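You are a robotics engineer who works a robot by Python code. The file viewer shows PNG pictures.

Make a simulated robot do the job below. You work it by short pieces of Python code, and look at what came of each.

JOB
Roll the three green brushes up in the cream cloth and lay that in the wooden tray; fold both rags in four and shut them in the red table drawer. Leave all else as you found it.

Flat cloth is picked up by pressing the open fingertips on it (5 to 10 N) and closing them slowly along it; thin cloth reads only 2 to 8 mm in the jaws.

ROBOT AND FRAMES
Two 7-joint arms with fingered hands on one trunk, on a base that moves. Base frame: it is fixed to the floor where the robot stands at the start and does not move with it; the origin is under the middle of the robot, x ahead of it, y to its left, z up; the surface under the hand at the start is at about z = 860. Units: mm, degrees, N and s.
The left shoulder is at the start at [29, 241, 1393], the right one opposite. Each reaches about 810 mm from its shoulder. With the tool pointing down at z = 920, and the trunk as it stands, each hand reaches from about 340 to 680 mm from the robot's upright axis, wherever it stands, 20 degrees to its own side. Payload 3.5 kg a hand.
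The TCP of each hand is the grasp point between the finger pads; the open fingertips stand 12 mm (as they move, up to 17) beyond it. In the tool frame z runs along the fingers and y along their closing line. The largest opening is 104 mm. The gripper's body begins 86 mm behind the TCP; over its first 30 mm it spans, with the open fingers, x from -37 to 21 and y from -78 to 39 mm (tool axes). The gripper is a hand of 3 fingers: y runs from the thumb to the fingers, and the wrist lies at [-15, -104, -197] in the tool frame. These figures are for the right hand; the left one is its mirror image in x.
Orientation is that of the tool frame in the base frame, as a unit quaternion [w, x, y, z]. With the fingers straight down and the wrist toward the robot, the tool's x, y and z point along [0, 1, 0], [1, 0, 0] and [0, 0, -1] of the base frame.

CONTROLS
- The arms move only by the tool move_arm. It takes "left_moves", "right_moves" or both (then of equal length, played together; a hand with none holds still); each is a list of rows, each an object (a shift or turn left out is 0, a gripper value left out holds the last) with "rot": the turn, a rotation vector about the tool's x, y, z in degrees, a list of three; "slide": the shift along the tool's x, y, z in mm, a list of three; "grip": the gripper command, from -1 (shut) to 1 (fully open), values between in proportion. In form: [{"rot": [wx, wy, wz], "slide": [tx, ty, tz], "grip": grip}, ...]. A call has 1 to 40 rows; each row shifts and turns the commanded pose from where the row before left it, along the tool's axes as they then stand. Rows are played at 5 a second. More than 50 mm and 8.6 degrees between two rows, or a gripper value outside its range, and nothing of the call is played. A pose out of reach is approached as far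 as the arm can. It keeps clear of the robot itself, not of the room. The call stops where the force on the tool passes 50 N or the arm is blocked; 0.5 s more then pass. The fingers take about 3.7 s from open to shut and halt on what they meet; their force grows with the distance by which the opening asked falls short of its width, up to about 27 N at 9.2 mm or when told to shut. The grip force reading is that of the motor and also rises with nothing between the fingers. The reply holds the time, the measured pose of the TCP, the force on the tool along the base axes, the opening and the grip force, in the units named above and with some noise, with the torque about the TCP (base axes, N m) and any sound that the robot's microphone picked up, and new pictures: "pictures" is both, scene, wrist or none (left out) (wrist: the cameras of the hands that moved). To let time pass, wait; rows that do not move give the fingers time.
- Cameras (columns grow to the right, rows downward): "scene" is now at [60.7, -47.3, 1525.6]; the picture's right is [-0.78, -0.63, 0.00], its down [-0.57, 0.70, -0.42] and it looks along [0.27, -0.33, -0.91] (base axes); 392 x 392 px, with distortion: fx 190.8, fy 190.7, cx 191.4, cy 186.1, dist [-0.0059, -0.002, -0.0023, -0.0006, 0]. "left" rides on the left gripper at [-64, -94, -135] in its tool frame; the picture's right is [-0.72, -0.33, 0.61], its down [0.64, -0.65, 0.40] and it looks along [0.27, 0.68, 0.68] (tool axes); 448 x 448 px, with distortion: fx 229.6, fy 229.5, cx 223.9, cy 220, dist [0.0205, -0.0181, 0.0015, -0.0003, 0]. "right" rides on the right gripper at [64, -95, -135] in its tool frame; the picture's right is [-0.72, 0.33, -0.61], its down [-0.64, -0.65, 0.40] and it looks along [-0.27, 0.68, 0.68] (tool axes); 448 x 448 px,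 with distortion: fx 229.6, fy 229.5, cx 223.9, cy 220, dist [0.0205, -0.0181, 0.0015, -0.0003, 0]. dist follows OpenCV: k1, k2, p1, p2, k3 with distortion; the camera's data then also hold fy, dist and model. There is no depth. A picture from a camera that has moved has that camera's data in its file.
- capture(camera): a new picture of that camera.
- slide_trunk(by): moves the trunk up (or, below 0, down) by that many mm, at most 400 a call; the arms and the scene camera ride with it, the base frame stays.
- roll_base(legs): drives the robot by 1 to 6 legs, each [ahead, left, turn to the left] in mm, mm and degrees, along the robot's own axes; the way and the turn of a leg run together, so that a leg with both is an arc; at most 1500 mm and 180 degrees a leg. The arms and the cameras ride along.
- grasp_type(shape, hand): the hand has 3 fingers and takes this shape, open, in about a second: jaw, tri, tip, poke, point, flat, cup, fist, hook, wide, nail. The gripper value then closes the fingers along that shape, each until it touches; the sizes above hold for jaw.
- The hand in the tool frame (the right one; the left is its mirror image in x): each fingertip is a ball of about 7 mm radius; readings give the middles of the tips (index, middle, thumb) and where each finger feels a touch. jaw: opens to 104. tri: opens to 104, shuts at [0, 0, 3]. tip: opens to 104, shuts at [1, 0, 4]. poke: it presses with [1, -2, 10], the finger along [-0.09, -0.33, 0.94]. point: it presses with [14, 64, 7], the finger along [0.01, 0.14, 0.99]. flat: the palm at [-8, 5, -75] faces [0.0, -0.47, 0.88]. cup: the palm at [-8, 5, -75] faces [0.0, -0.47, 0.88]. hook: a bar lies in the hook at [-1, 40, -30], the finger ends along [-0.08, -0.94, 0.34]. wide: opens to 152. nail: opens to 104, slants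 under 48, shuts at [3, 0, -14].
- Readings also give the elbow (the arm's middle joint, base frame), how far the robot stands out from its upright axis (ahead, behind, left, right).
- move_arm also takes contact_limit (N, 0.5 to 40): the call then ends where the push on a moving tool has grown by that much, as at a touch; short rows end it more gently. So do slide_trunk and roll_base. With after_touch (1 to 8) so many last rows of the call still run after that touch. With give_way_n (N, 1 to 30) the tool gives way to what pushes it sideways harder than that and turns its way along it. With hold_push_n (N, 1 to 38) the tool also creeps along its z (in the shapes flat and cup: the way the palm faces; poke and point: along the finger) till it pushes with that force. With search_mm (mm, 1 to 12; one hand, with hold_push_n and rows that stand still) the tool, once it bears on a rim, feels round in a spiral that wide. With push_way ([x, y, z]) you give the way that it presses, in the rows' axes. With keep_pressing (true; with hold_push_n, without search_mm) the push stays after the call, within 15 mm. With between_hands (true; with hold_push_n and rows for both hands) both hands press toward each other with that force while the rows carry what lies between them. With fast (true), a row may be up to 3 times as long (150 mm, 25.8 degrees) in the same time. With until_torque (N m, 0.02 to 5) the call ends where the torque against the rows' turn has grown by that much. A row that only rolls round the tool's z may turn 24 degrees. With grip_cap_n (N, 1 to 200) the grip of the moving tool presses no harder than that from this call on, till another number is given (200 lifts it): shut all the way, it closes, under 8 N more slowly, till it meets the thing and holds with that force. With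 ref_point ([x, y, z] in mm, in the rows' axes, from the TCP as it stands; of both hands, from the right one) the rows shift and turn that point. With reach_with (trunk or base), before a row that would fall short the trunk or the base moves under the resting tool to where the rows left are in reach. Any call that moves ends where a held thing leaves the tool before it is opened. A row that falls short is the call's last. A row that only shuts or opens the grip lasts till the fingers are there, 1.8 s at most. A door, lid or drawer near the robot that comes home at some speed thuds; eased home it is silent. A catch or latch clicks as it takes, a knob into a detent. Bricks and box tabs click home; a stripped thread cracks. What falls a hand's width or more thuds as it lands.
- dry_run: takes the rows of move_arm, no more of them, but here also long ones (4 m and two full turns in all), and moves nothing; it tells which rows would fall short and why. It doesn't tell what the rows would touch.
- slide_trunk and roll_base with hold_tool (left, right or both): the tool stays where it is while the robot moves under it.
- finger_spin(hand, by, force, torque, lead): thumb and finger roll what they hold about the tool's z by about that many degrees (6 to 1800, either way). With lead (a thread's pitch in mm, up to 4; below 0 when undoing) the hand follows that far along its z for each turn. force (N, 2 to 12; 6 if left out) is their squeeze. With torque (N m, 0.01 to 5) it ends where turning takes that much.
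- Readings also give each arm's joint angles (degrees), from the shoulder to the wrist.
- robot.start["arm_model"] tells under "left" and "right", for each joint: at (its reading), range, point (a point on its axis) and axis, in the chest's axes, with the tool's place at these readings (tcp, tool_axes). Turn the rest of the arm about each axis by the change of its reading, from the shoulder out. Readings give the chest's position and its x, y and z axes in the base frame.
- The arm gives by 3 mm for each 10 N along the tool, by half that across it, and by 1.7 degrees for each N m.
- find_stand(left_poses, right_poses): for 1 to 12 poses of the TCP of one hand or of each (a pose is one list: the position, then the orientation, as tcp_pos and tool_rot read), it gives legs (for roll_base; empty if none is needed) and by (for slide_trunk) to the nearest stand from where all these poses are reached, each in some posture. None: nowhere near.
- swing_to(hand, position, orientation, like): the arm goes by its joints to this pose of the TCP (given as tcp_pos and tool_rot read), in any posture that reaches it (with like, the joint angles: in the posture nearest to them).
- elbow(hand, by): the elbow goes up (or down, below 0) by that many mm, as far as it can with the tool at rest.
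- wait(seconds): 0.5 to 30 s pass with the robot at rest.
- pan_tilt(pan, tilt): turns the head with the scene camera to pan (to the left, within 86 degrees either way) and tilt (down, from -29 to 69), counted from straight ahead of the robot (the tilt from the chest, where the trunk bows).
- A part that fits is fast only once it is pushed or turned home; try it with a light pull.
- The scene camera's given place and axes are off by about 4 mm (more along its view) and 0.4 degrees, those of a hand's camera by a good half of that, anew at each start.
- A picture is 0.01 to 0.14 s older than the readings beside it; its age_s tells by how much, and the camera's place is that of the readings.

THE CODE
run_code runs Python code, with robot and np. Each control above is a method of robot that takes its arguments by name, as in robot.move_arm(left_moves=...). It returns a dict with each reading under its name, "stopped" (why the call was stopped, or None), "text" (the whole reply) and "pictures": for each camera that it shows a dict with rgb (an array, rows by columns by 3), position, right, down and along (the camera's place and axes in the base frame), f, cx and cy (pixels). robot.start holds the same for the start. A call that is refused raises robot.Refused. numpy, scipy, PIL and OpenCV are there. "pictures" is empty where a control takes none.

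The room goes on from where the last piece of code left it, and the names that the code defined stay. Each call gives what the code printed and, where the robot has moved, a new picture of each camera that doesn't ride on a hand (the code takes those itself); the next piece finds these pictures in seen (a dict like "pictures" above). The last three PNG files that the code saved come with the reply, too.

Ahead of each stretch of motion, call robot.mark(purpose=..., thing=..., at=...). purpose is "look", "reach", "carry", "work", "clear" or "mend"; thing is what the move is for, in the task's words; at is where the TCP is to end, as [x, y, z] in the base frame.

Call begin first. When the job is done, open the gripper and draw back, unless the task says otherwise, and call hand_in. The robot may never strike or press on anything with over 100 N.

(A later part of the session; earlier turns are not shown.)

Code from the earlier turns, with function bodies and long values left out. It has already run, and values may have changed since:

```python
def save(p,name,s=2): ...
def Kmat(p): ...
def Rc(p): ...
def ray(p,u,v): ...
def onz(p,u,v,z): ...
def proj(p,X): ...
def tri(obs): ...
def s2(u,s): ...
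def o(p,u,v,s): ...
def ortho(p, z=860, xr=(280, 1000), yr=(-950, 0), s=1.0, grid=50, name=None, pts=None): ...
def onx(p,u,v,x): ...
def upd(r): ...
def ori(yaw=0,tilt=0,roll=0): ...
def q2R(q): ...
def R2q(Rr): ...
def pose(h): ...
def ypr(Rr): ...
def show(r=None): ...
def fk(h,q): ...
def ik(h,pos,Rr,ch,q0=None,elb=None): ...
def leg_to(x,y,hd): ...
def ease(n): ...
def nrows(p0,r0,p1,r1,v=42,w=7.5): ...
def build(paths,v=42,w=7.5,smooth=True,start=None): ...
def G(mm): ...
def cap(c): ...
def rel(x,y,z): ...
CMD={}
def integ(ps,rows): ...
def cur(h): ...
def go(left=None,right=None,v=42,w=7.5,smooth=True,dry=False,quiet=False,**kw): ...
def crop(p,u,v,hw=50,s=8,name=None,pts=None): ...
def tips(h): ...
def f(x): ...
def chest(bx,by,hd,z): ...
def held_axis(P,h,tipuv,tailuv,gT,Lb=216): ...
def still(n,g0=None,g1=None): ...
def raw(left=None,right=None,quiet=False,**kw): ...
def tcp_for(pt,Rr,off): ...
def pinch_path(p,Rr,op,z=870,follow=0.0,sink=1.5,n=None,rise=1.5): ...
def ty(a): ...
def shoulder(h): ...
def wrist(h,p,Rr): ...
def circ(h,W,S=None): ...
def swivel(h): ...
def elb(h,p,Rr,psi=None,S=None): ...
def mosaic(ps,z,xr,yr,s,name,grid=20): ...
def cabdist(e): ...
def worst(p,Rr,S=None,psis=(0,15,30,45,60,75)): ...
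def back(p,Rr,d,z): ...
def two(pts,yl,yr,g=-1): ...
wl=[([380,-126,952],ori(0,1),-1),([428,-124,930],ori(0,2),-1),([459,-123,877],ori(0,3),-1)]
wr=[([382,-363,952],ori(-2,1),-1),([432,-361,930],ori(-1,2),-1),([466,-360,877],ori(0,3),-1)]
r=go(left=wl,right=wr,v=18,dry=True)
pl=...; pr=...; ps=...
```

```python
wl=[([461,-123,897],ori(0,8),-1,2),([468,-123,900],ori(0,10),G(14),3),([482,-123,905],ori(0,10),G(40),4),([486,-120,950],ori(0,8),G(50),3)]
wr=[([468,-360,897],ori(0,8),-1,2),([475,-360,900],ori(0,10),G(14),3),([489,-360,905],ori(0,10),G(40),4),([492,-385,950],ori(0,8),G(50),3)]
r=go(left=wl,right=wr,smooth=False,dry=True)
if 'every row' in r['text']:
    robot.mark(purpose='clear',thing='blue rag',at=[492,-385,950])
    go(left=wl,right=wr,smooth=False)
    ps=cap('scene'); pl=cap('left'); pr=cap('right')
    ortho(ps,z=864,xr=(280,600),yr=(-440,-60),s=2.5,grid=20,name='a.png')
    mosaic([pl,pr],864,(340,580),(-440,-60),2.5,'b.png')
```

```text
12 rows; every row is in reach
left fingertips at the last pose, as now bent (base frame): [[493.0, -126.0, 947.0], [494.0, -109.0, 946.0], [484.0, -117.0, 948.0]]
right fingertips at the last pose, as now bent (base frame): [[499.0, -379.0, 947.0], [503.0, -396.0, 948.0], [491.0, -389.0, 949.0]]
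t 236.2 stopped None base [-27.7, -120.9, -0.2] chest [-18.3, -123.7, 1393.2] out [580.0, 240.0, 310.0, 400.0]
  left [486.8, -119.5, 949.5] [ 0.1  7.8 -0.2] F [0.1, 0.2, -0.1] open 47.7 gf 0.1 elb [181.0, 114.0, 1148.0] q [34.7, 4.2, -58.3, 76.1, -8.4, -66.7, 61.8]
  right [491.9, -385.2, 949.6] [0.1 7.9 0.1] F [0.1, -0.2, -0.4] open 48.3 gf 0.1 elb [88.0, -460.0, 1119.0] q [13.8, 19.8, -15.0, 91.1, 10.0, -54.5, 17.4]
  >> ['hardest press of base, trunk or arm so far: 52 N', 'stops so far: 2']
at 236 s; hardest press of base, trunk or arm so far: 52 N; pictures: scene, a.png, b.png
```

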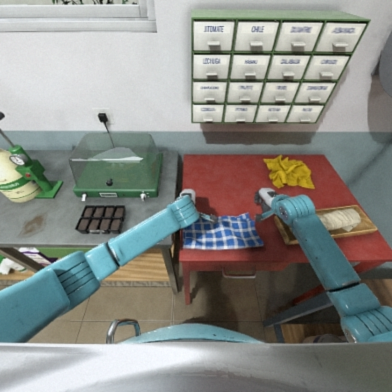

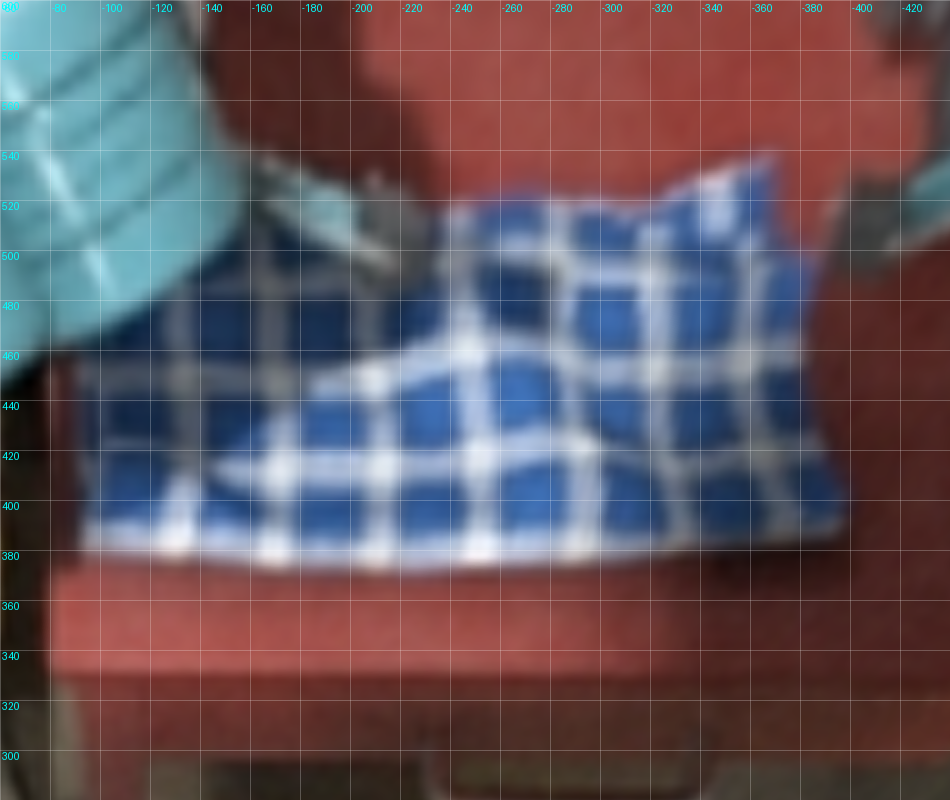

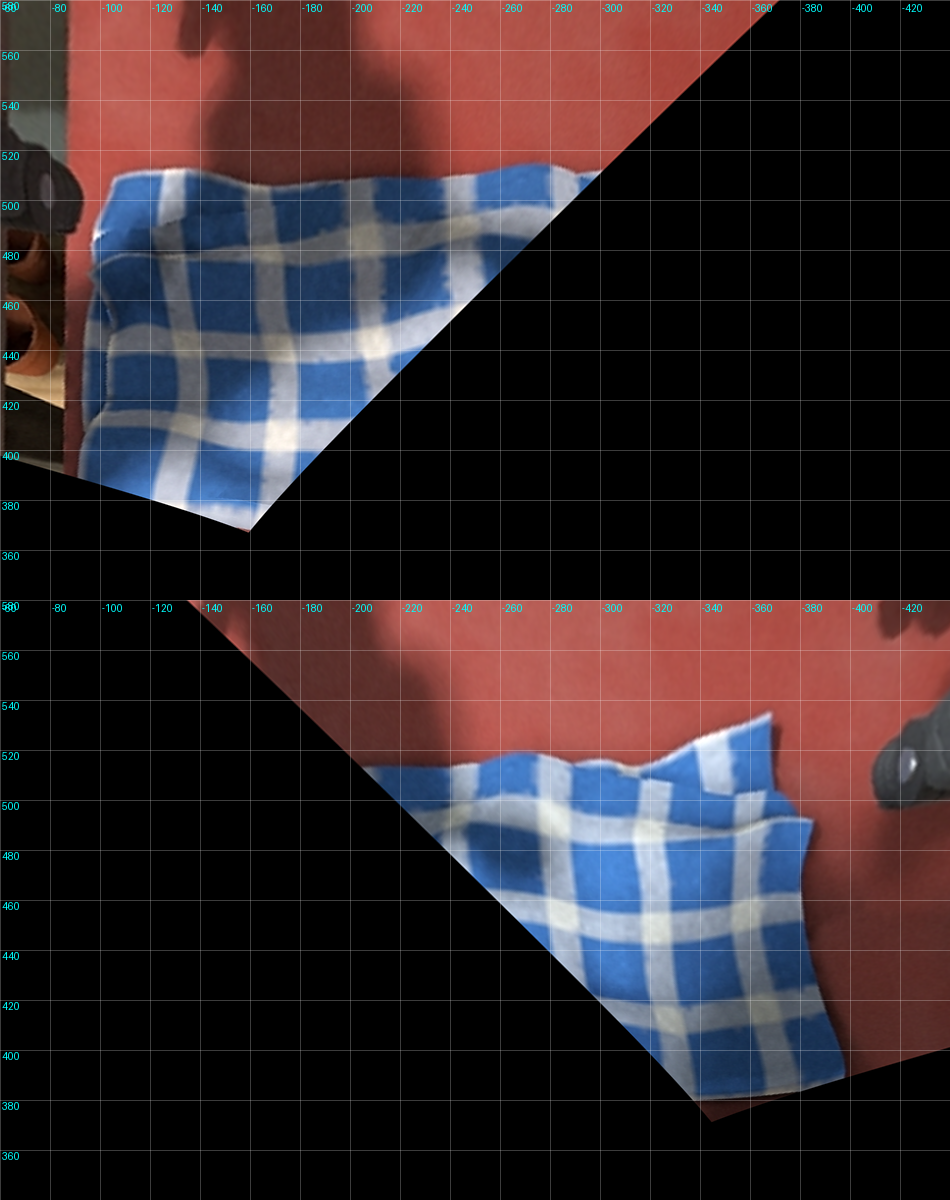

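```python
RL=ori(-90,0)
wl=[([470,-230,945],ori(-45,4),G(58)),([441,-366,890],RL,G(58))]
wr=[([495,-490,965],ori(20,4),G(54)),([480,-575,965],ori(40,0),G(58))]
S=shoulder('right') if 'shoulder' in globals() else None
print([worst(np.array(w[0],float),w[1]) for w in wr])
r=go(left=wl,right=wr,dry=True)
```

```text
[180, 185]
14 rows; left hand would fall short: row 10, 11, 12, 13, 14 (row 10: joint 2 at its end (1 is at the shoulder); short by 7.0 mm and 2.0 degrees; the last pose is in reach with the trunk moved by -300.0 mm; with reach_with the robot looks for a place from which the rows are in reach)
left fingertips at the last pose, as now bent (base frame): [[436.0, -398.0, 885.0], [453.0, -398.0, 885.0], [442.0, -333.0, 886.0]]
right fingertips at the last pose, as now bent (base frame): [[501.0, -549.0, 961.0], [512.0, -562.0, 961.0], [456.0, -597.0, 962.0]]
at 236 s; hardest press of base, trunk or arm so far: 52 N; pictures: scene
```

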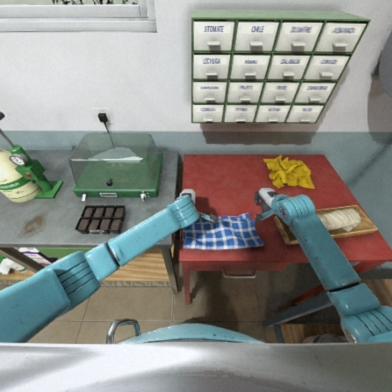

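```python
robot.mark(purpose='reach',thing='blue rag, right end',at=[441,-366,890])
r=upd(robot.roll_base(legs=[leg_to(62,-190,0)])); CMD.clear(); show(r)
r=upd(robot.slide_trunk(by=-150,hold_tool='both')); CMD.clear(); show(r)
RL=ori(-90,0)
wl=[([500,-270,940],ori(-45,4),G(58)),([441,-366,890],RL,G(58))]
wr=[([560,-530,965],ori(15,4),G(54)),([540,-600,970],ori(30,0),G(58))]
print([worst(np.array(w[0],float),w[1]) for w in wr])
r=go(left=wl,right=wr,dry=True)
```

```text
t 237.9 stopped None base [65.5, -190.2, 0.0] chest [72.7, -191.6, 1393.2] out [580.0, 240.0, 310.0, 400.0]
  left [577.9, -186.5, 949.5] [ 0.3  7.8 -0.2] F [0.2, 0.4, 0.2] open 47.9 gf 0.1 elb [272.0, 46.0, 1148.0] q [34.7, 4.1, -58.4, 76.0, -8.4, -66.7, 61.8]
  right [584.4, -451.4, 949.6] [0.2 7.9 0.1] F [0.1, -0.5, 0.4] open 48.3 gf 0.0 elb [181.0, -527.0, 1119.0] q [13.9, 19.7, -15.1, 90.9, 9.9, -54.4, 17.5]
t 240.9 stopped None base [65.7, -190.3, 0.0] chest [99.6, -192.2, 1244.5] out [580.0, 240.0, 310.0, 430.0]
  left [578.4, -187.0, 949.9] [ 0.3  7.8 -0.2] F [0.2, 0.2, 0.1] open 47.9 gf 0.1 elb [323.0, 52.0, 1018.0] q [44.4, 5.0, -52.7, 101.9, -1.8, -94.3, 53.0]
  right [585.0, -451.7, 949.7] [0.2 7.9 0.1] F [-0.4, 0.2, 0.3] open 48.3 gf 0.0 elb [229.0, -552.0, 987.0] q [23.3, 24.2, -10.7, 116.3, 16.2, -83.8, 19.4]
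[77, 60]
14 rows; every row is in reach
left fingertips at the last pose, as now bent (base frame): [[434.0, -398.0, 885.0], [451.0, -398.0, 885.0], [441.0, -333.0, 886.0]]
right fingertips at the last pose, as now bent (base frame): [[564.0, -579.0, 966.0], [573.0, -593.0, 966.0], [512.0, -617.0, 967.0]]
at 241 s; hardest press of base, trunk or arm so far: 52 N; pictures: scene
```

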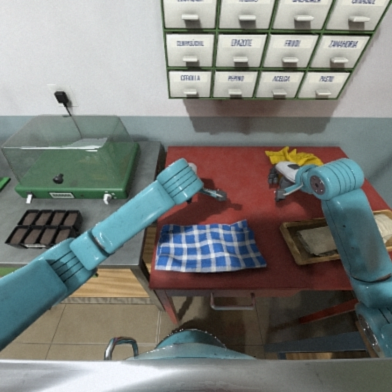

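```python
wr=[([630,-500,960],ori(-8,8),G(54)),([675,-545,965],ori(-15,8),G(58))]
print([worst(np.array(w[0],float),w[1]) for w in wr])
r=go(left=wl,right=wr,dry=True)
if 'every row' in r['text']:
    go(left=wl,right=wr)
    ps=cap('scene'); pl=cap('left'); pr=cap('right')
    print(tips('left').round())
    ortho(pl,z=864,xr=(340,560),yr=(-460,-200),s=4,grid=20,name='a.png',pts=tips('left'))
    save(pl,'b.png',2)
    save(pr,'c.png',2)
```

```text
[154, 178]
14 rows; every row is in reach
left fingertips at the last pose, as now bent (base frame): [[434.0, -398.0, 885.0], [451.0, -398.0, 885.0], [441.0, -333.0, 886.0]]
right fingertips at the last pose, as now bent (base frame): [[707.0, -547.0, 965.0], [703.0, -564.0, 965.0], [643.0, -538.0, 957.0]]
t 244.1 stopped None base [65.7, -190.3, 0.0] chest [99.9, -192.2, 1243.6] out [670.0, 240.0, 300.0, 420.0]
  left [441.1, -365.9, 889.5] [-89.9   0.2  -0.1] F [0.0, 0.2, 0.0] open 56.4 gf 0.0 elb [356.0, -1.0, 1058.0] q [55.9, -4.2, -71.1, 79.7, 57.6, -64.5, -18.4]
  right [675.2, -545.2, 964.6] [-14.8   7.9   0.3] F [-0.1, -0.3, 0.3] open 56.4 gf 0.0 elb [294.0, -552.0, 1025.0] q [38.7, 24.0, -7.7, 91.4, 12.2, -78.8, 20.6]
  >> ['hardest press of base, trunk or arm so far: 52 N', 'stops so far: 2']
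[[ 435. -402.  885.]
 [ 453. -402.  886.]
 [ 441. -329.  886.]]
at 244 s; hardest press of base, trunk or arm so far: 52 N; pictures: scene, a.png, b.png, c.png
```

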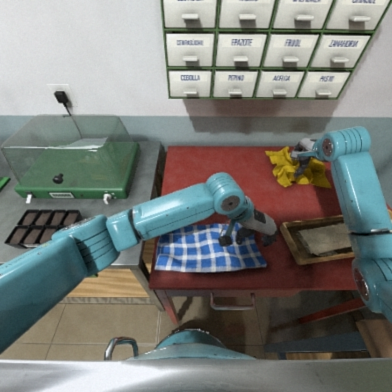

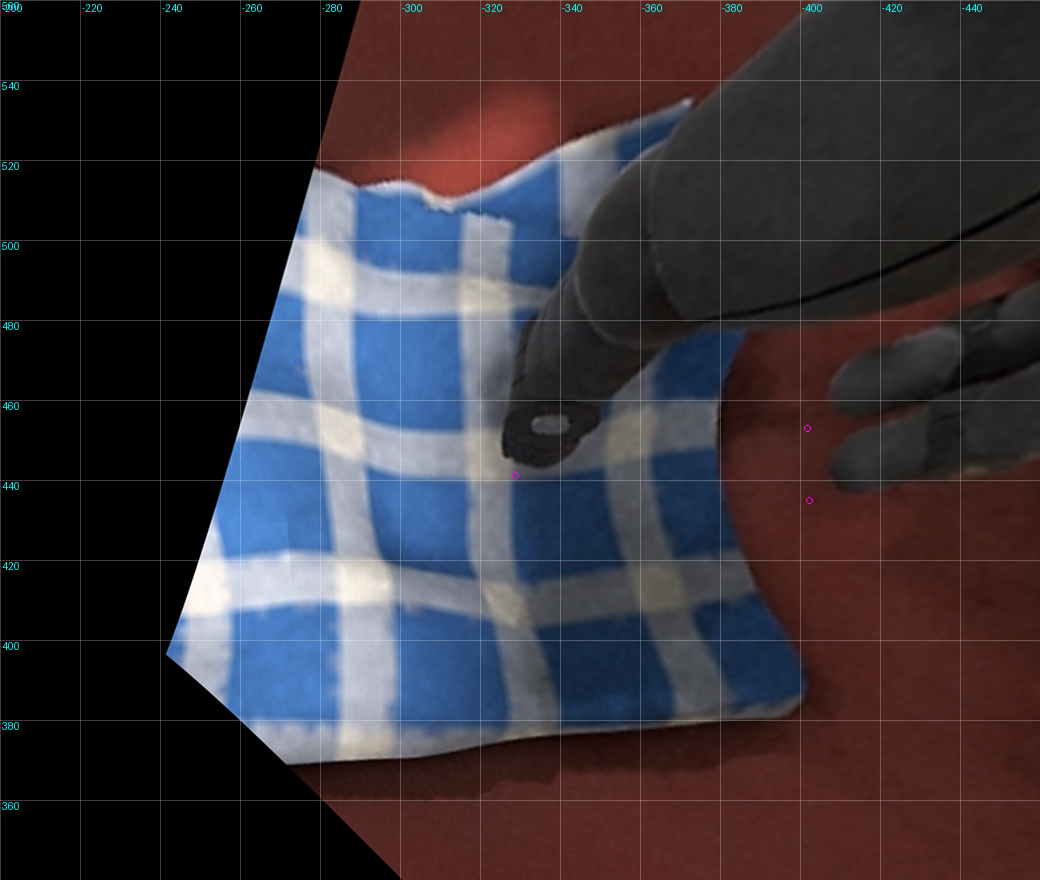

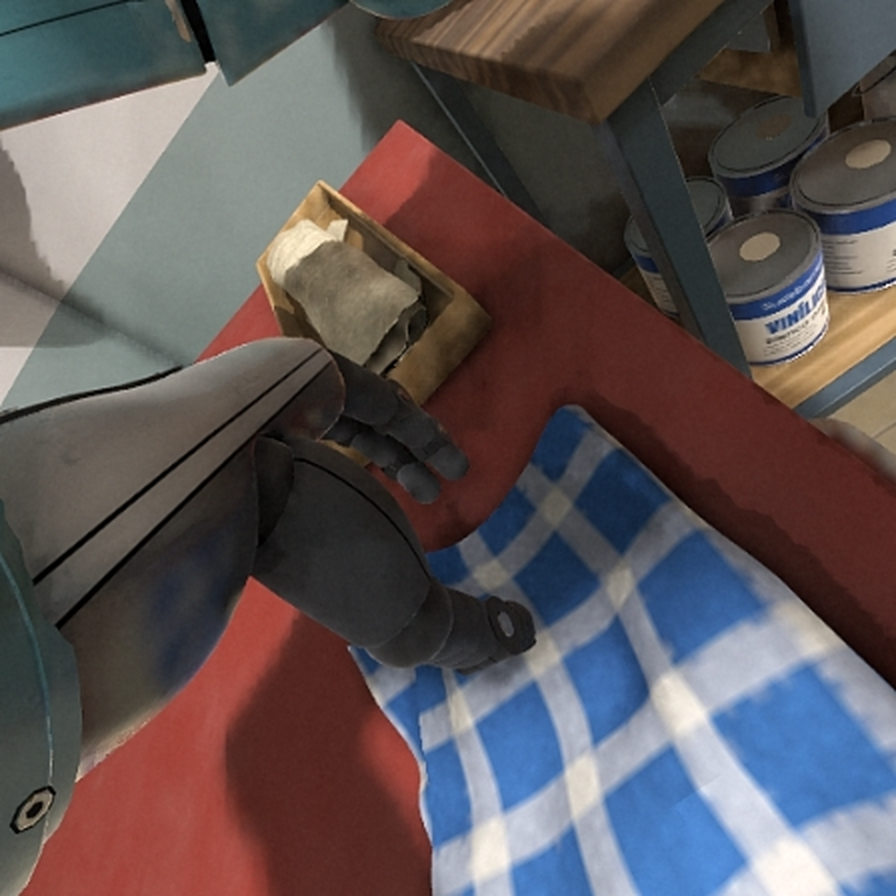

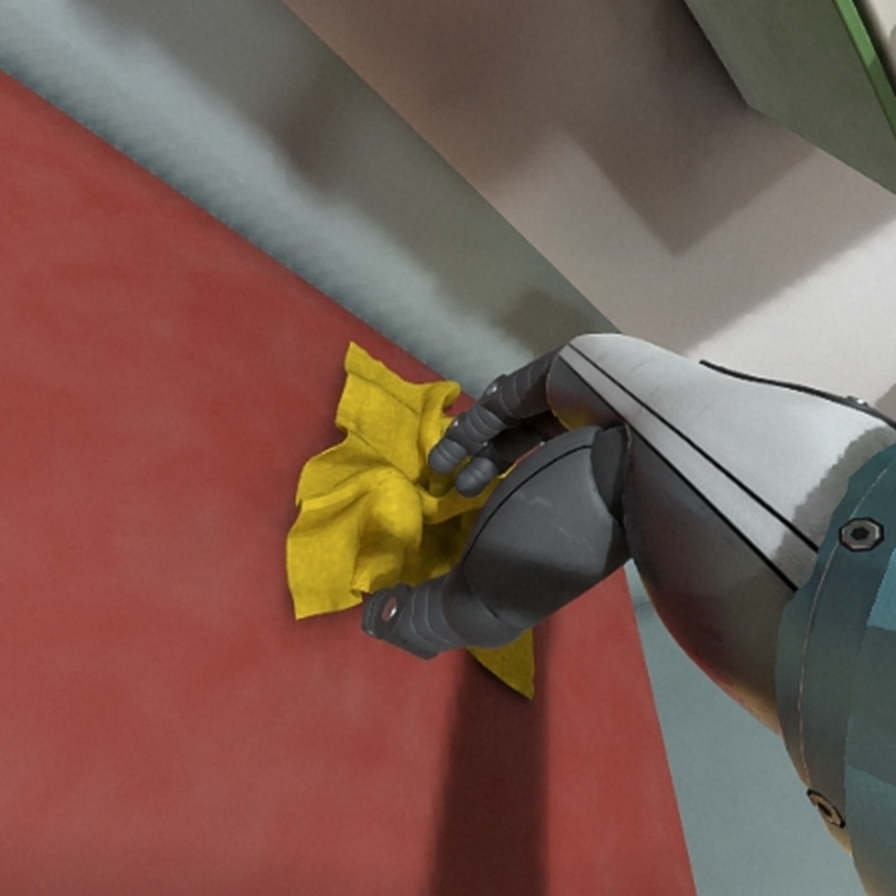

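```python
wl=pinch_path((441,-362),RL,58,z=869.2,follow=-16,sink=1.0,n=11,rise=2)
wl[0]=(wl[0][0],wl[0][1],wl[0][2],2)
r=go(left=wl,smooth=False,dry=True)
if 'every row' in r['text']:
    robot.mark(purpose='reach',thing='blue rag, right end',at=[441,-346,870])
    go(left=wl,smooth=False)
    robot.mark(purpose='work',thing='blue rag',at=[441,-325,925])
    go(left=[([441,-325,925],ori(-90,6),-1)],v=18)
    ps=cap('scene'); pl=cap('left')
    save(pl,'b.png',2)
    crop(ps,215,240,hw=70,s=7,name='a.png')
```

```text
18 rows; every row is in reach
left fingertips at the last pose, as now bent (base frame): [[435.0, -381.0, 866.0], [452.0, -381.0, 866.0], [441.0, -308.0, 867.0]]
t 248.1 stopped None base [65.8, -190.3, 0.0] chest [99.8, -192.2, 1243.6] out [670.0, 240.0, 300.0, 420.0]
  left [441.7, -345.4, 871.3] [-90.1  -0.2   0.2] F [0.8, -0.7, 2.9] open 7.8 gf 26.8 elb [374.0, 26.0, 1076.9] q [62.0, 1.2, -81.7, 81.8, 64.4, -55.7, -15.1]
  right [674.9, -545.2, 964.6] [-14.8   7.9   0.1] F [-0.6, 0.1, 0.1] open 56.4 gf 0.0 elb [294.0, -552.0, 1025.0] q [38.6, 24.0, -7.8, 91.5, 12.1, -78.8, 20.6]
  >> ['left_touch: [[-6.8, 11.3, 11.1], -, -]', 'hardest press of base, trunk or arm so far: 52 N', 'stops so far: 2']
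t 249.7 stopped None base [65.7, -190.4, 0.0] chest [99.9, -192.3, 1243.6] out [670.0, 240.0, 320.0, 420.0]
  left [440.8, -324.2, 925.4] [-90.    5.7  -0.1] F [-0.1, 0.1, -1.0] open 3.0 gf 26.5 elb [379.0, 67.0, 1085.0] q [63.2, 9.0, -76.8, 94.0, 67.2, -56.7, -13.1]
  right [675.0, -545.4, 964.6] [-14.8   7.9   0.1] F [-0.4, -0.5, -0.1] open 56.4 gf 0.1 elb [294.0, -552.0, 1025.0] q [38.6, 24.0, -7.7, 91.5, 12.1, -78.8, 20.6]
  >> ['hardest press of base, trunk or arm so far: 52 N', 'stops so far: 2']
at 250 s; hardest press of base, trunk or arm so far: 52 N; pictures: scene, b.png, a.png
```

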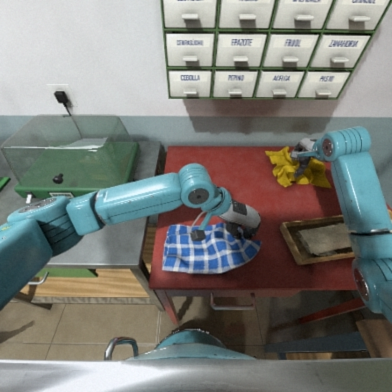

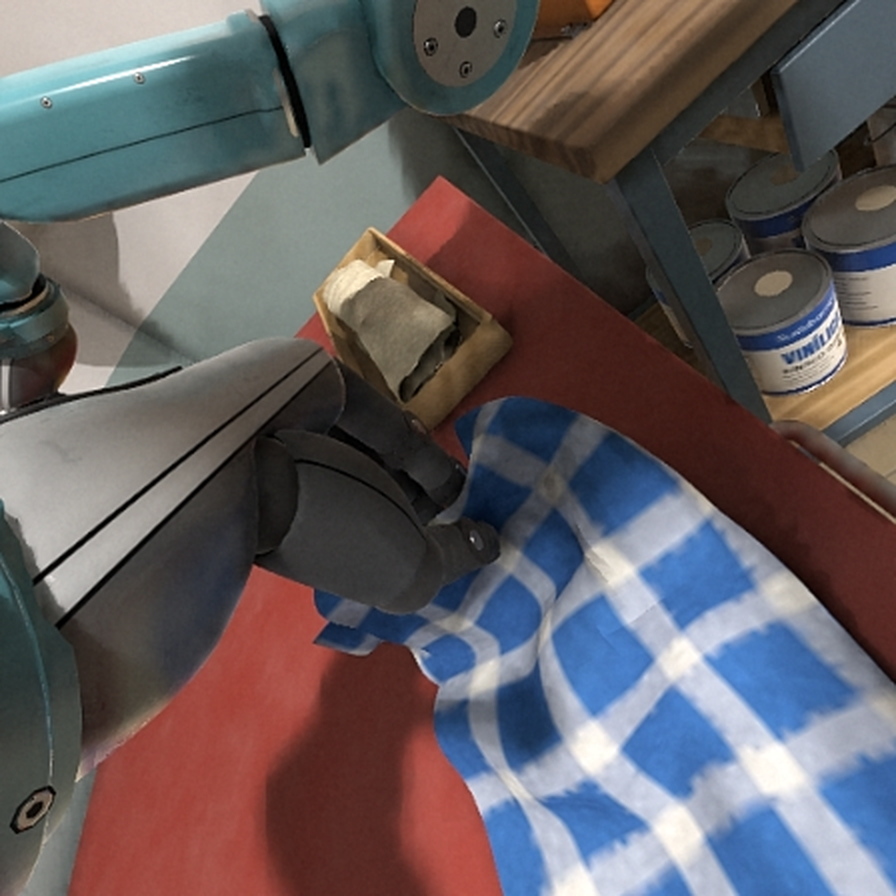

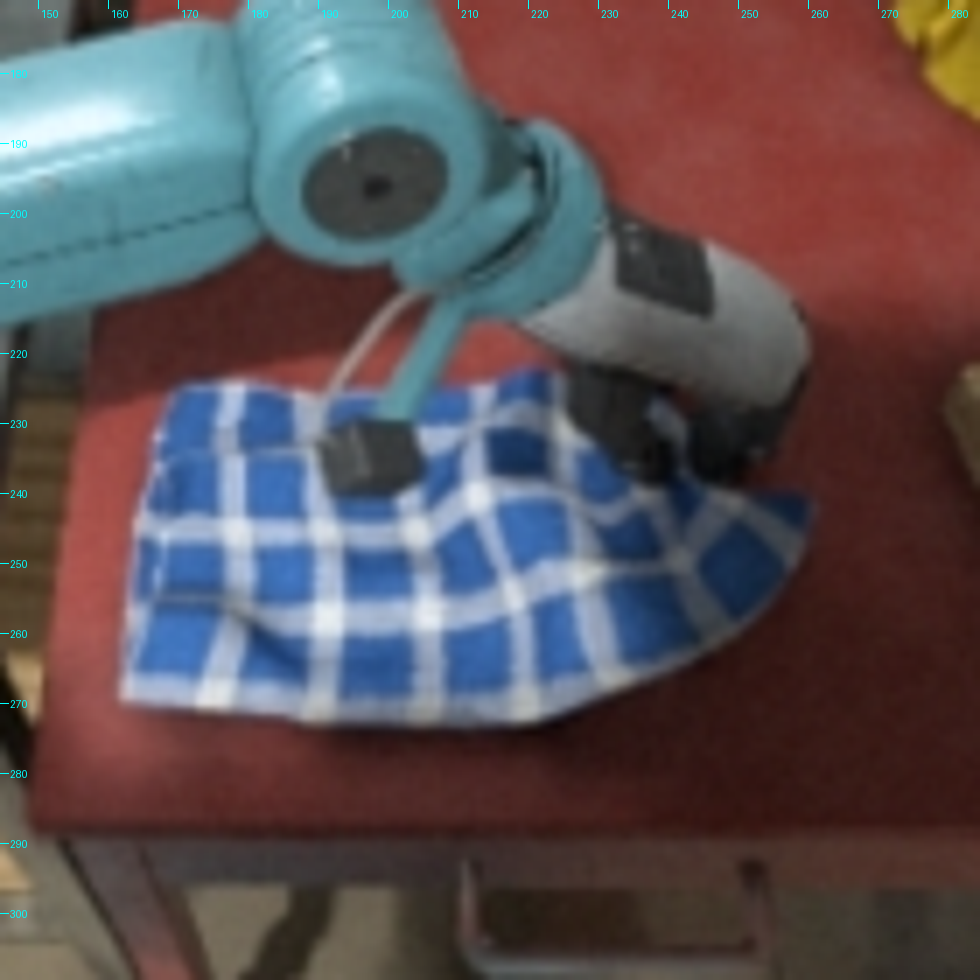

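```python
wl=[([441,-290,958],ori(-90,12),-1),([441,-245,968],ori(-90,20),-1),([441,-200,945],ori(-90,28),-1)]
r=go(left=wl,v=18,dry=True)
if 'every row' in r['text']:
    robot.mark(purpose='work',thing='blue rag',at=[441,-200,945])
    go(left=wl,v=18)
    ps=cap('scene'); pl=cap('left')
    save(pl,'b.png',2)
    crop(ps,200,240,hw=60,s=8,name='a.png')
    ortho(ps,z=864,xr=(280,600),yr=(-440,-60),s=2.5,grid=20,name='c.png')
```

```text
11 rows; every row is in reach
left fingertips at the last pose, as now bent (base frame): [[436.0, -211.0, 946.0], [452.0, -208.0, 945.0], [439.0, -196.0, 941.0]]
t 252.3 stopped None base [65.7, -190.4, 0.0] chest [99.9, -192.2, 1243.3] out [670.0, 240.0, 480.0, 420.0]
  left [441.2, -200.0, 945.3] [-90.3  28.1   0.4] F [-0.6, 1.9, -0.8] open 2.7 gf 26.9 elb [298.0, 216.0, 1062.0] q [47.4, 38.6, -62.9, 109.6, 96.1, -41.6, -48.1]
  right [675.0, -545.3, 964.7] [-14.8   7.9   0.1] F [-0.3, -0.2, -0.1] open 56.4 gf 0.0 elb [294.0, -553.0, 1024.0] q [38.7, 24.1, -7.7, 91.5, 12.1, -78.9, 20.6]
  >> ['hardest press of base, trunk or arm so far: 52 N', 'stops so far: 2']
at 252 s; hardest press of base, trunk or arm so far: 52 N; pictures: scene, b.png, a.png, c.png
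```

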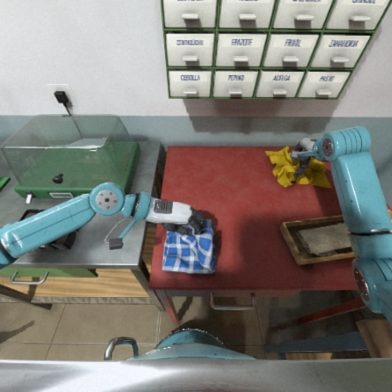

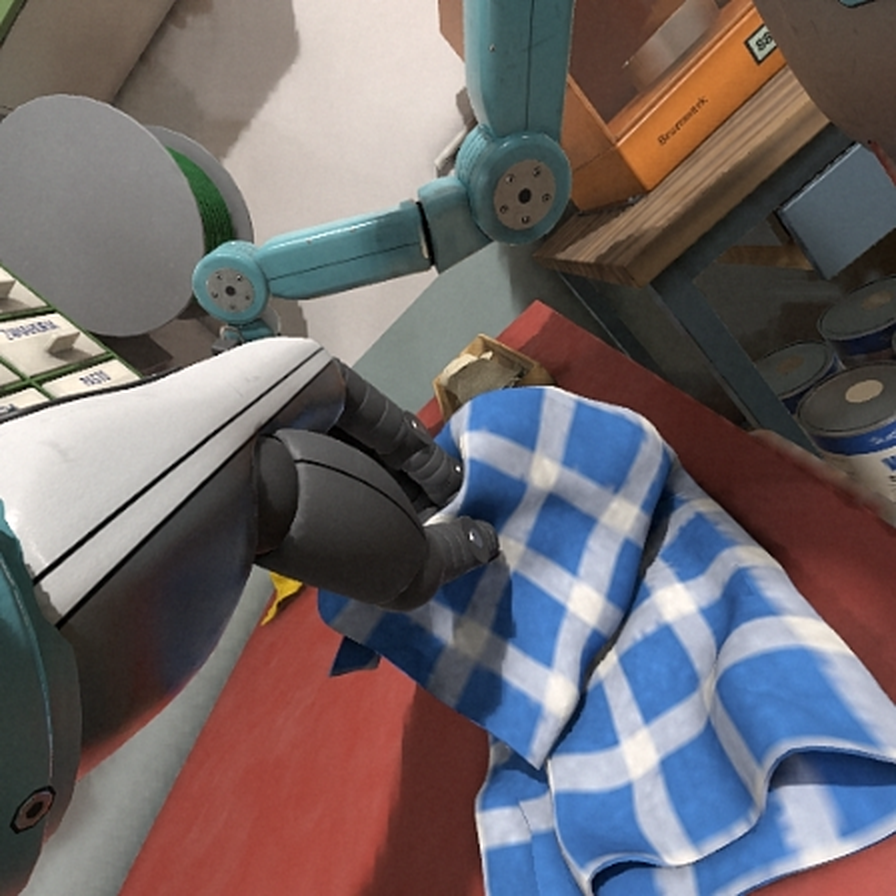

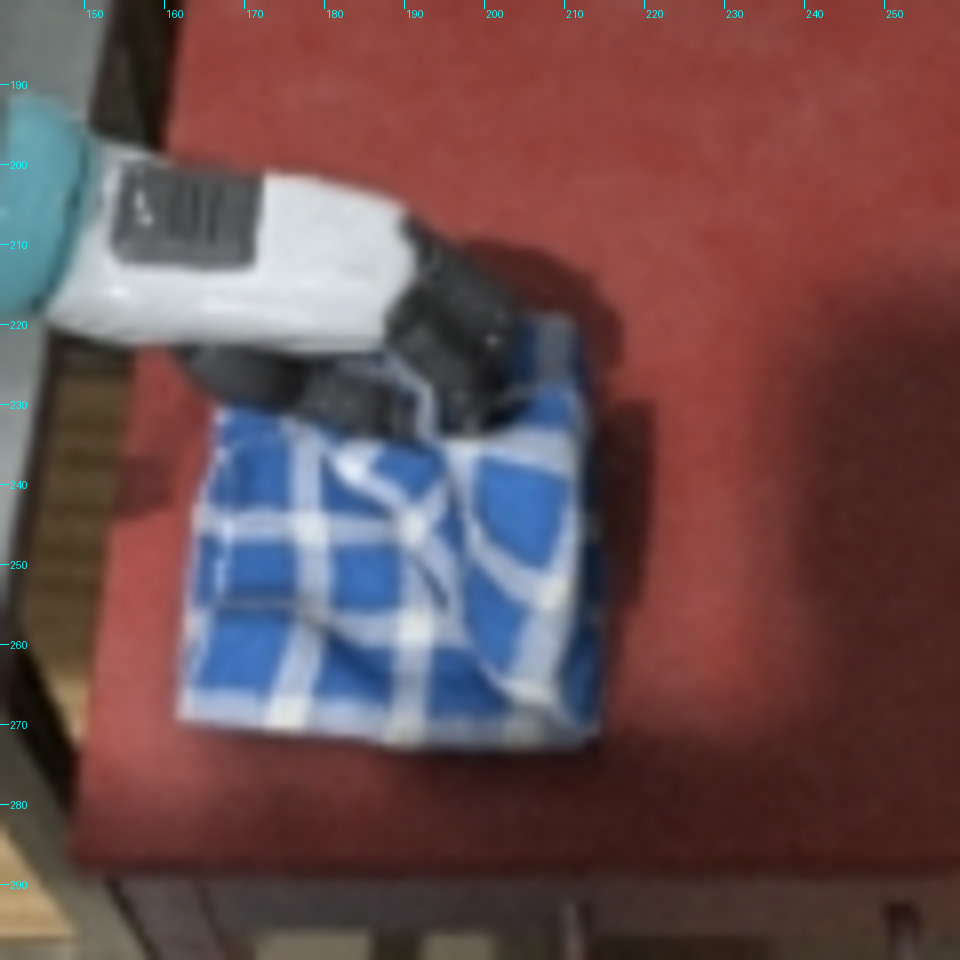

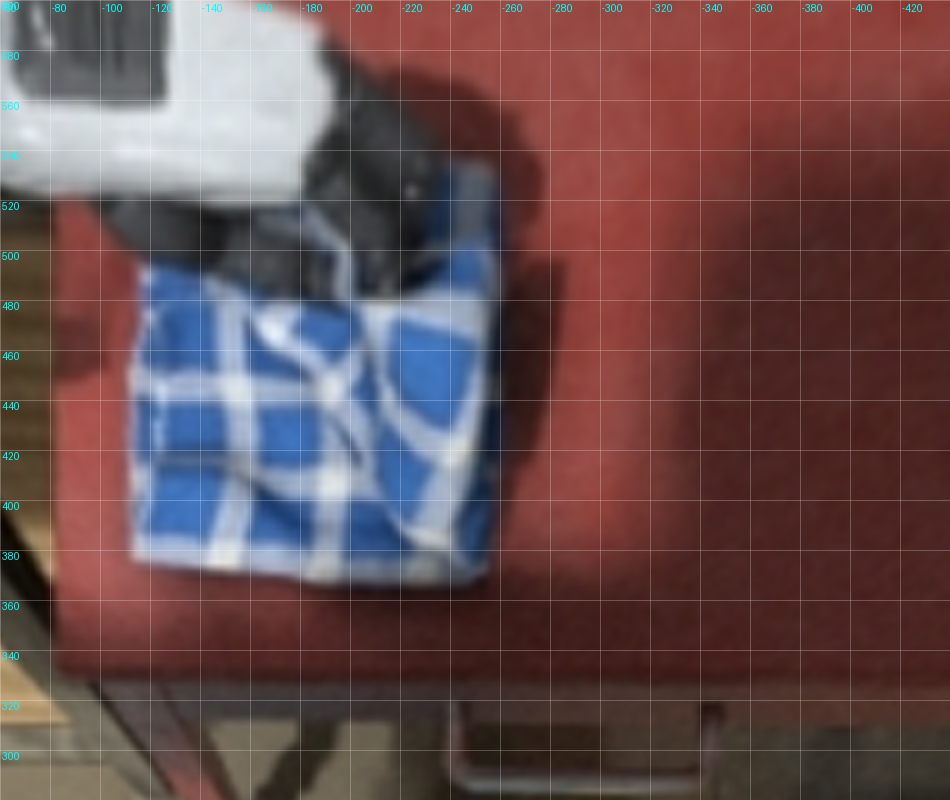

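```python
wl=[([442,-172,928],ori(-88,38),-1),([444,-158,906],ori(-87,48),-1)]
r=go(left=wl,v=14,w=6,dry=True)
if 'every row' in r['text']:
    robot.mark(purpose='work',thing='blue rag',at=[444,-158,906])
    go(left=wl,v=14,w=6,contact_limit=12)
    ps=cap('scene'); pl=cap('left')
    save(pl,'b.png',2)
    crop(ps,190,240,hw=50,s=10,name='a.png')
```

```text
6 rows; every row is in reach
left fingertips at the last pose, as now bent (base frame): [[439.0, -169.0, 910.0], [454.0, -165.0, 909.0], [442.0, -156.0, 901.0]]
t 255.1 stopped None base [65.7, -190.3, 0.0] chest [99.8, -192.2, 1243.4] out [670.0, 240.0, 490.0, 420.0]
  left [443.5, -157.5, 905.6] [-86.9  48.1  -0.1] F [-1.0, 3.5, -0.9] open 2.3 gf 26.7 elb [221.0, 216.0, 1010.0] q [24.5, 37.5, -44.7, 95.7, 128.3, -48.5, -93.4]
  right [674.9, -545.3, 964.5] [-14.8   7.9   0.1] F [-0.2, 0.1, -0.2] open 56.4 gf 0.0 elb [294.0, -552.0, 1024.0] q [38.7, 24.0, -7.7, 91.5, 12.1, -78.8, 20.6]
  >> ['hardest press of base, trunk or arm so far: 52 N', 'stops so far: 2']
at 255 s; hardest press of base, trunk or arm so far: 52 N; pictures: scene, b.png, a.png
```

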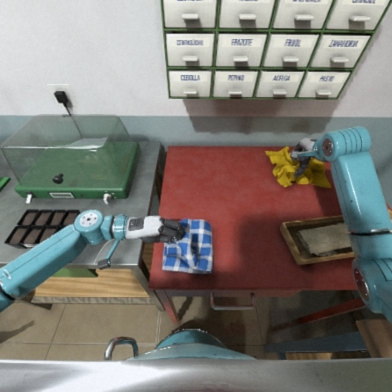

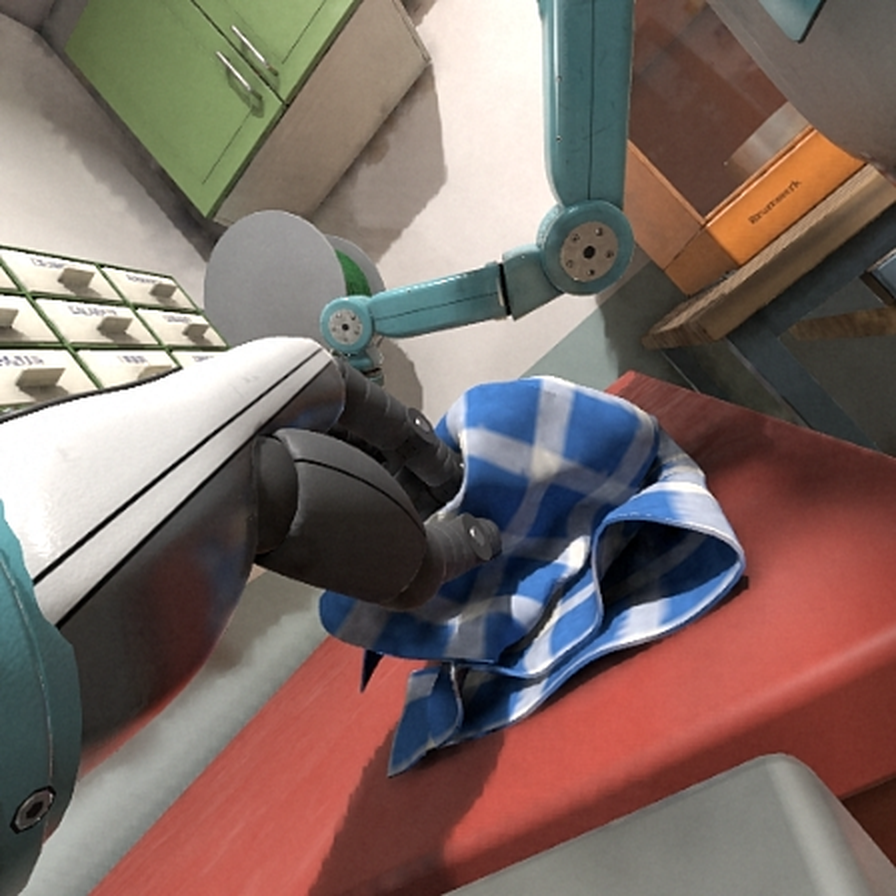

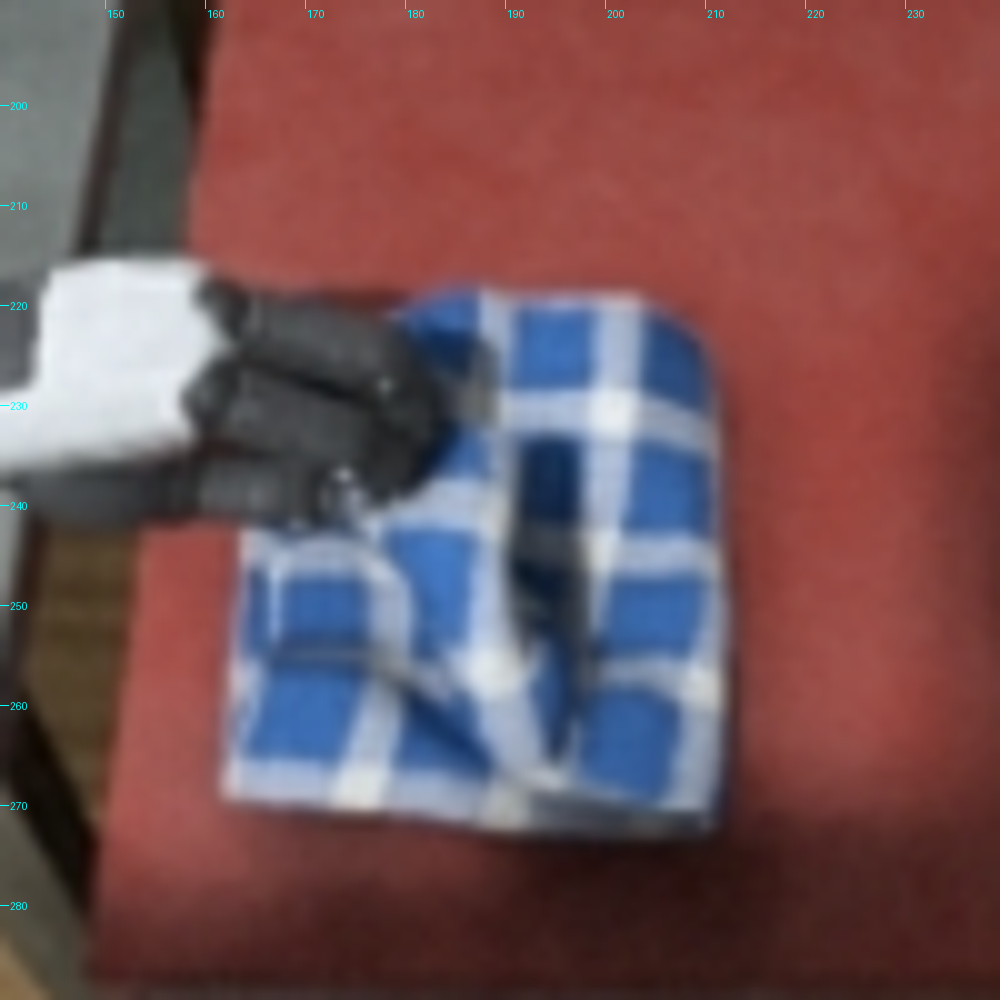

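```python
Rr=ori(-87,48)
wl=[([444,-152,908],Rr,G(16),3),([444,-135,908],Rr,G(26),3),([446,-95,906],ori(-87,44),G(26),3),([448,-65,915],ori(-87,38),G(30),2),([455,-50,965],ori(-80,22),G(40),3)]
r=go(left=wl,smooth=False,dry=True)
if 'every row' in r['text']:
    robot.mark(purpose='clear',thing='blue rag',at=[455,-50,965])
    go(left=wl,smooth=False)
    ps=cap('scene'); pl=cap('left')
    save(pl,'b.png',2)
    crop(ps,190,240,hw=50,s=10,name='a.png')
    ortho(pl,z=868,xr=(320,580),yr=(-320,-60),s=3.5,grid=20,name='c.png')
```

```text
14 rows; every row is in reach
left fingertips at the last pose, as now bent (base frame): [[450.0, -63.0, 964.0], [466.0, -57.0, 964.0], [451.0, -48.0, 962.0]]
t 258.2 stopped None base [65.7, -190.4, 0.0] chest [99.9, -192.4, 1243.3] out [670.0, 240.0, 570.0, 420.0]
  left [455.5, -50.4, 964.9] [-79.8  21.7   0. ] F [-0.8, 1.4, -0.7] open 38.0 gf 0.0 elb [229.0, 303.0, 1118.0] q [40.6, 61.5, -49.8, 116.8, 106.2, -45.3, -51.1]
  right [675.0, -545.4, 964.6] [-14.8   7.9   0.1] F [-0.2, -0.1, -0.2] open 56.4 gf 0.0 elb [294.0, -553.0, 1024.0] q [38.7, 24.0, -7.8, 91.5, 12.1, -78.9, 20.6]
  >> ['hardest press of base, trunk or arm so far: 52 N', 'stops so far: 2']
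at 258 s; hardest press of base, trunk or arm so far: 52 N; pictures: scene, b.png, a.png, c.png
```

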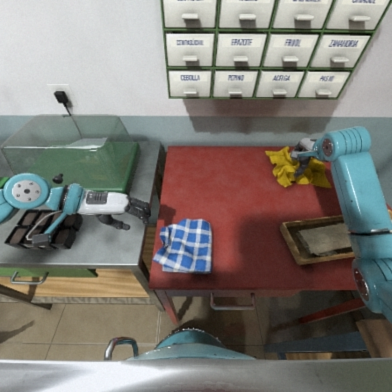

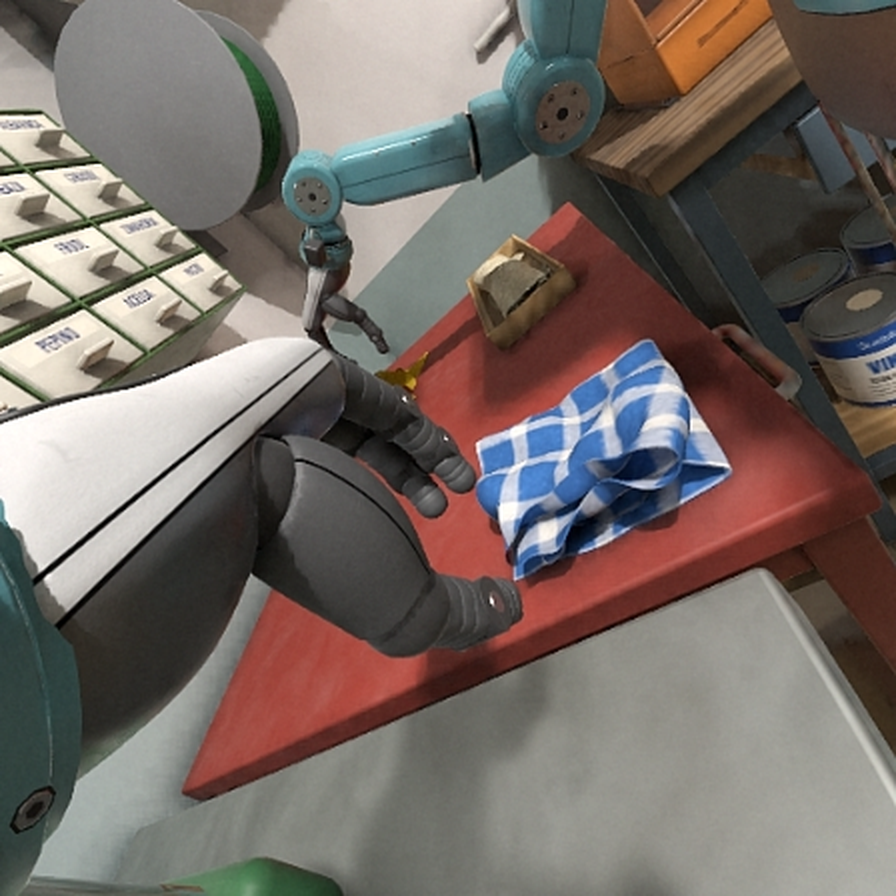

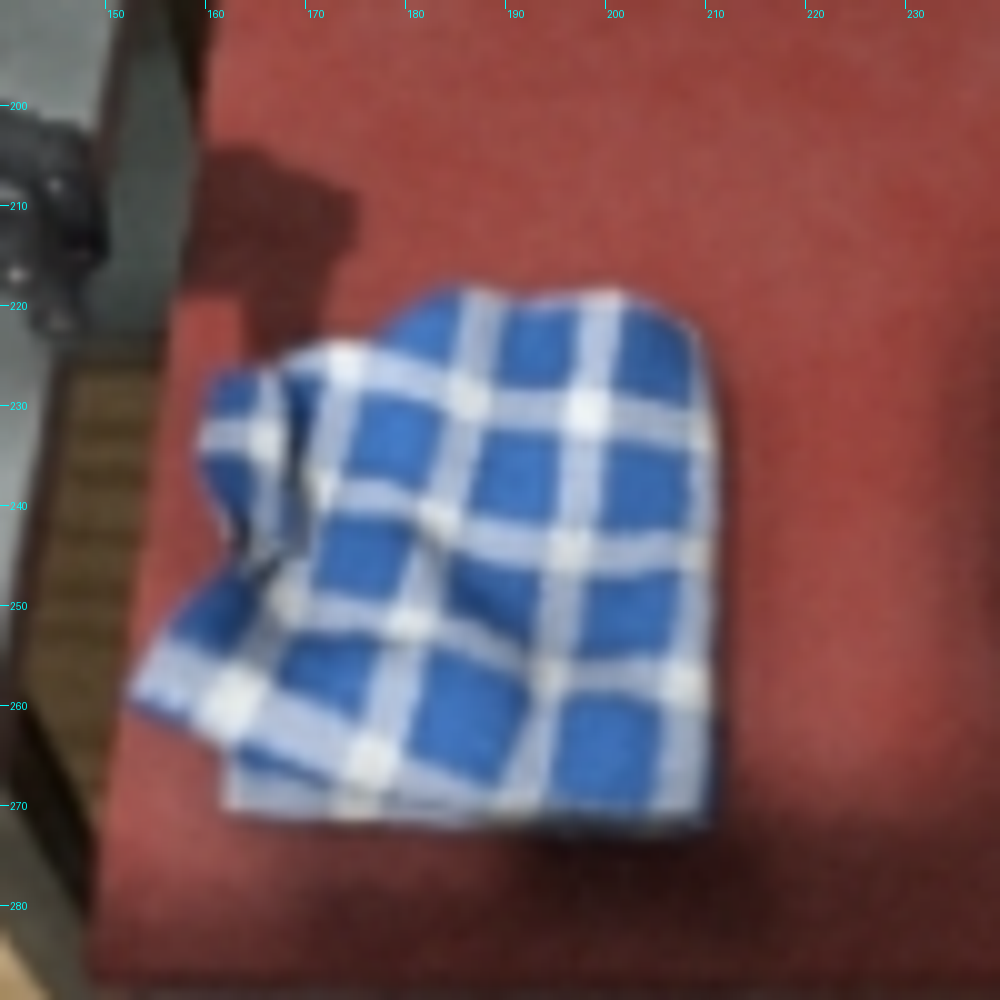

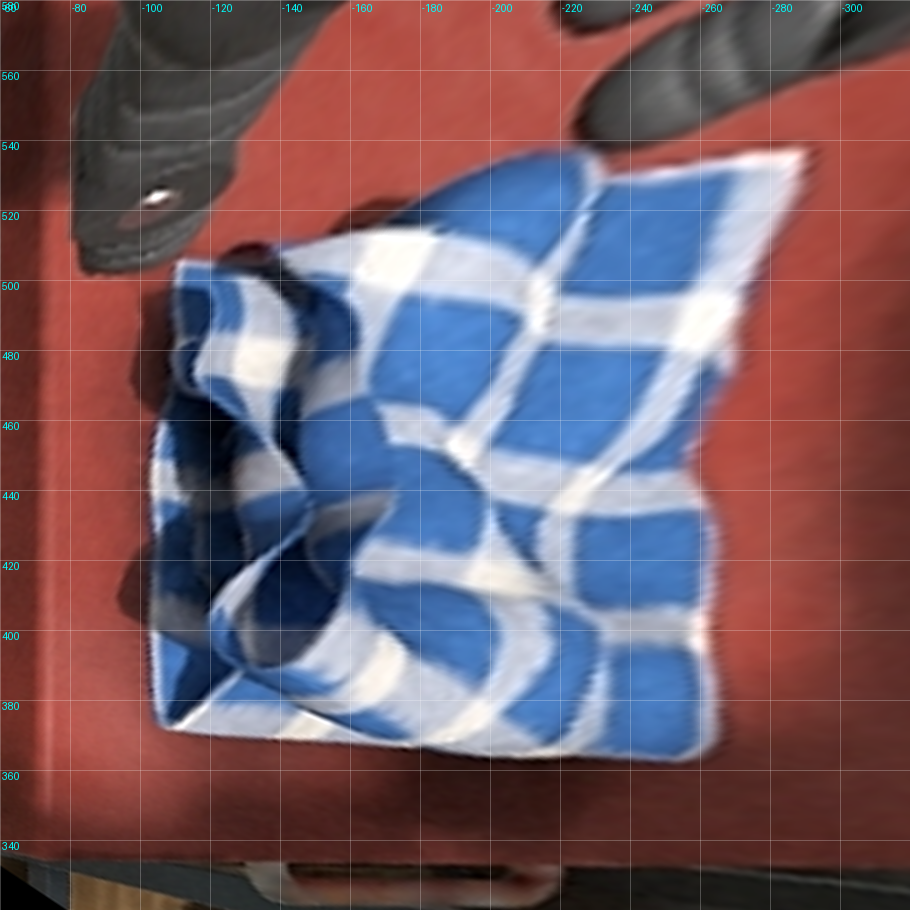

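```python
pr=cap('right')
ortho(pr,z=863,xr=(620,940),yr=(-800,-460),s=3,grid=20,name='a.png')
ortho(ps,z=863,xr=(620,940),yr=(-800,-460),s=3,grid=20,name='b.png')
crop(pr,200,255,hw=100,s=5,name='c.png')
```

```text
at 258 s; hardest press of base, trunk or arm so far: 52 N; pictures: a.png, b.png, c.png
```

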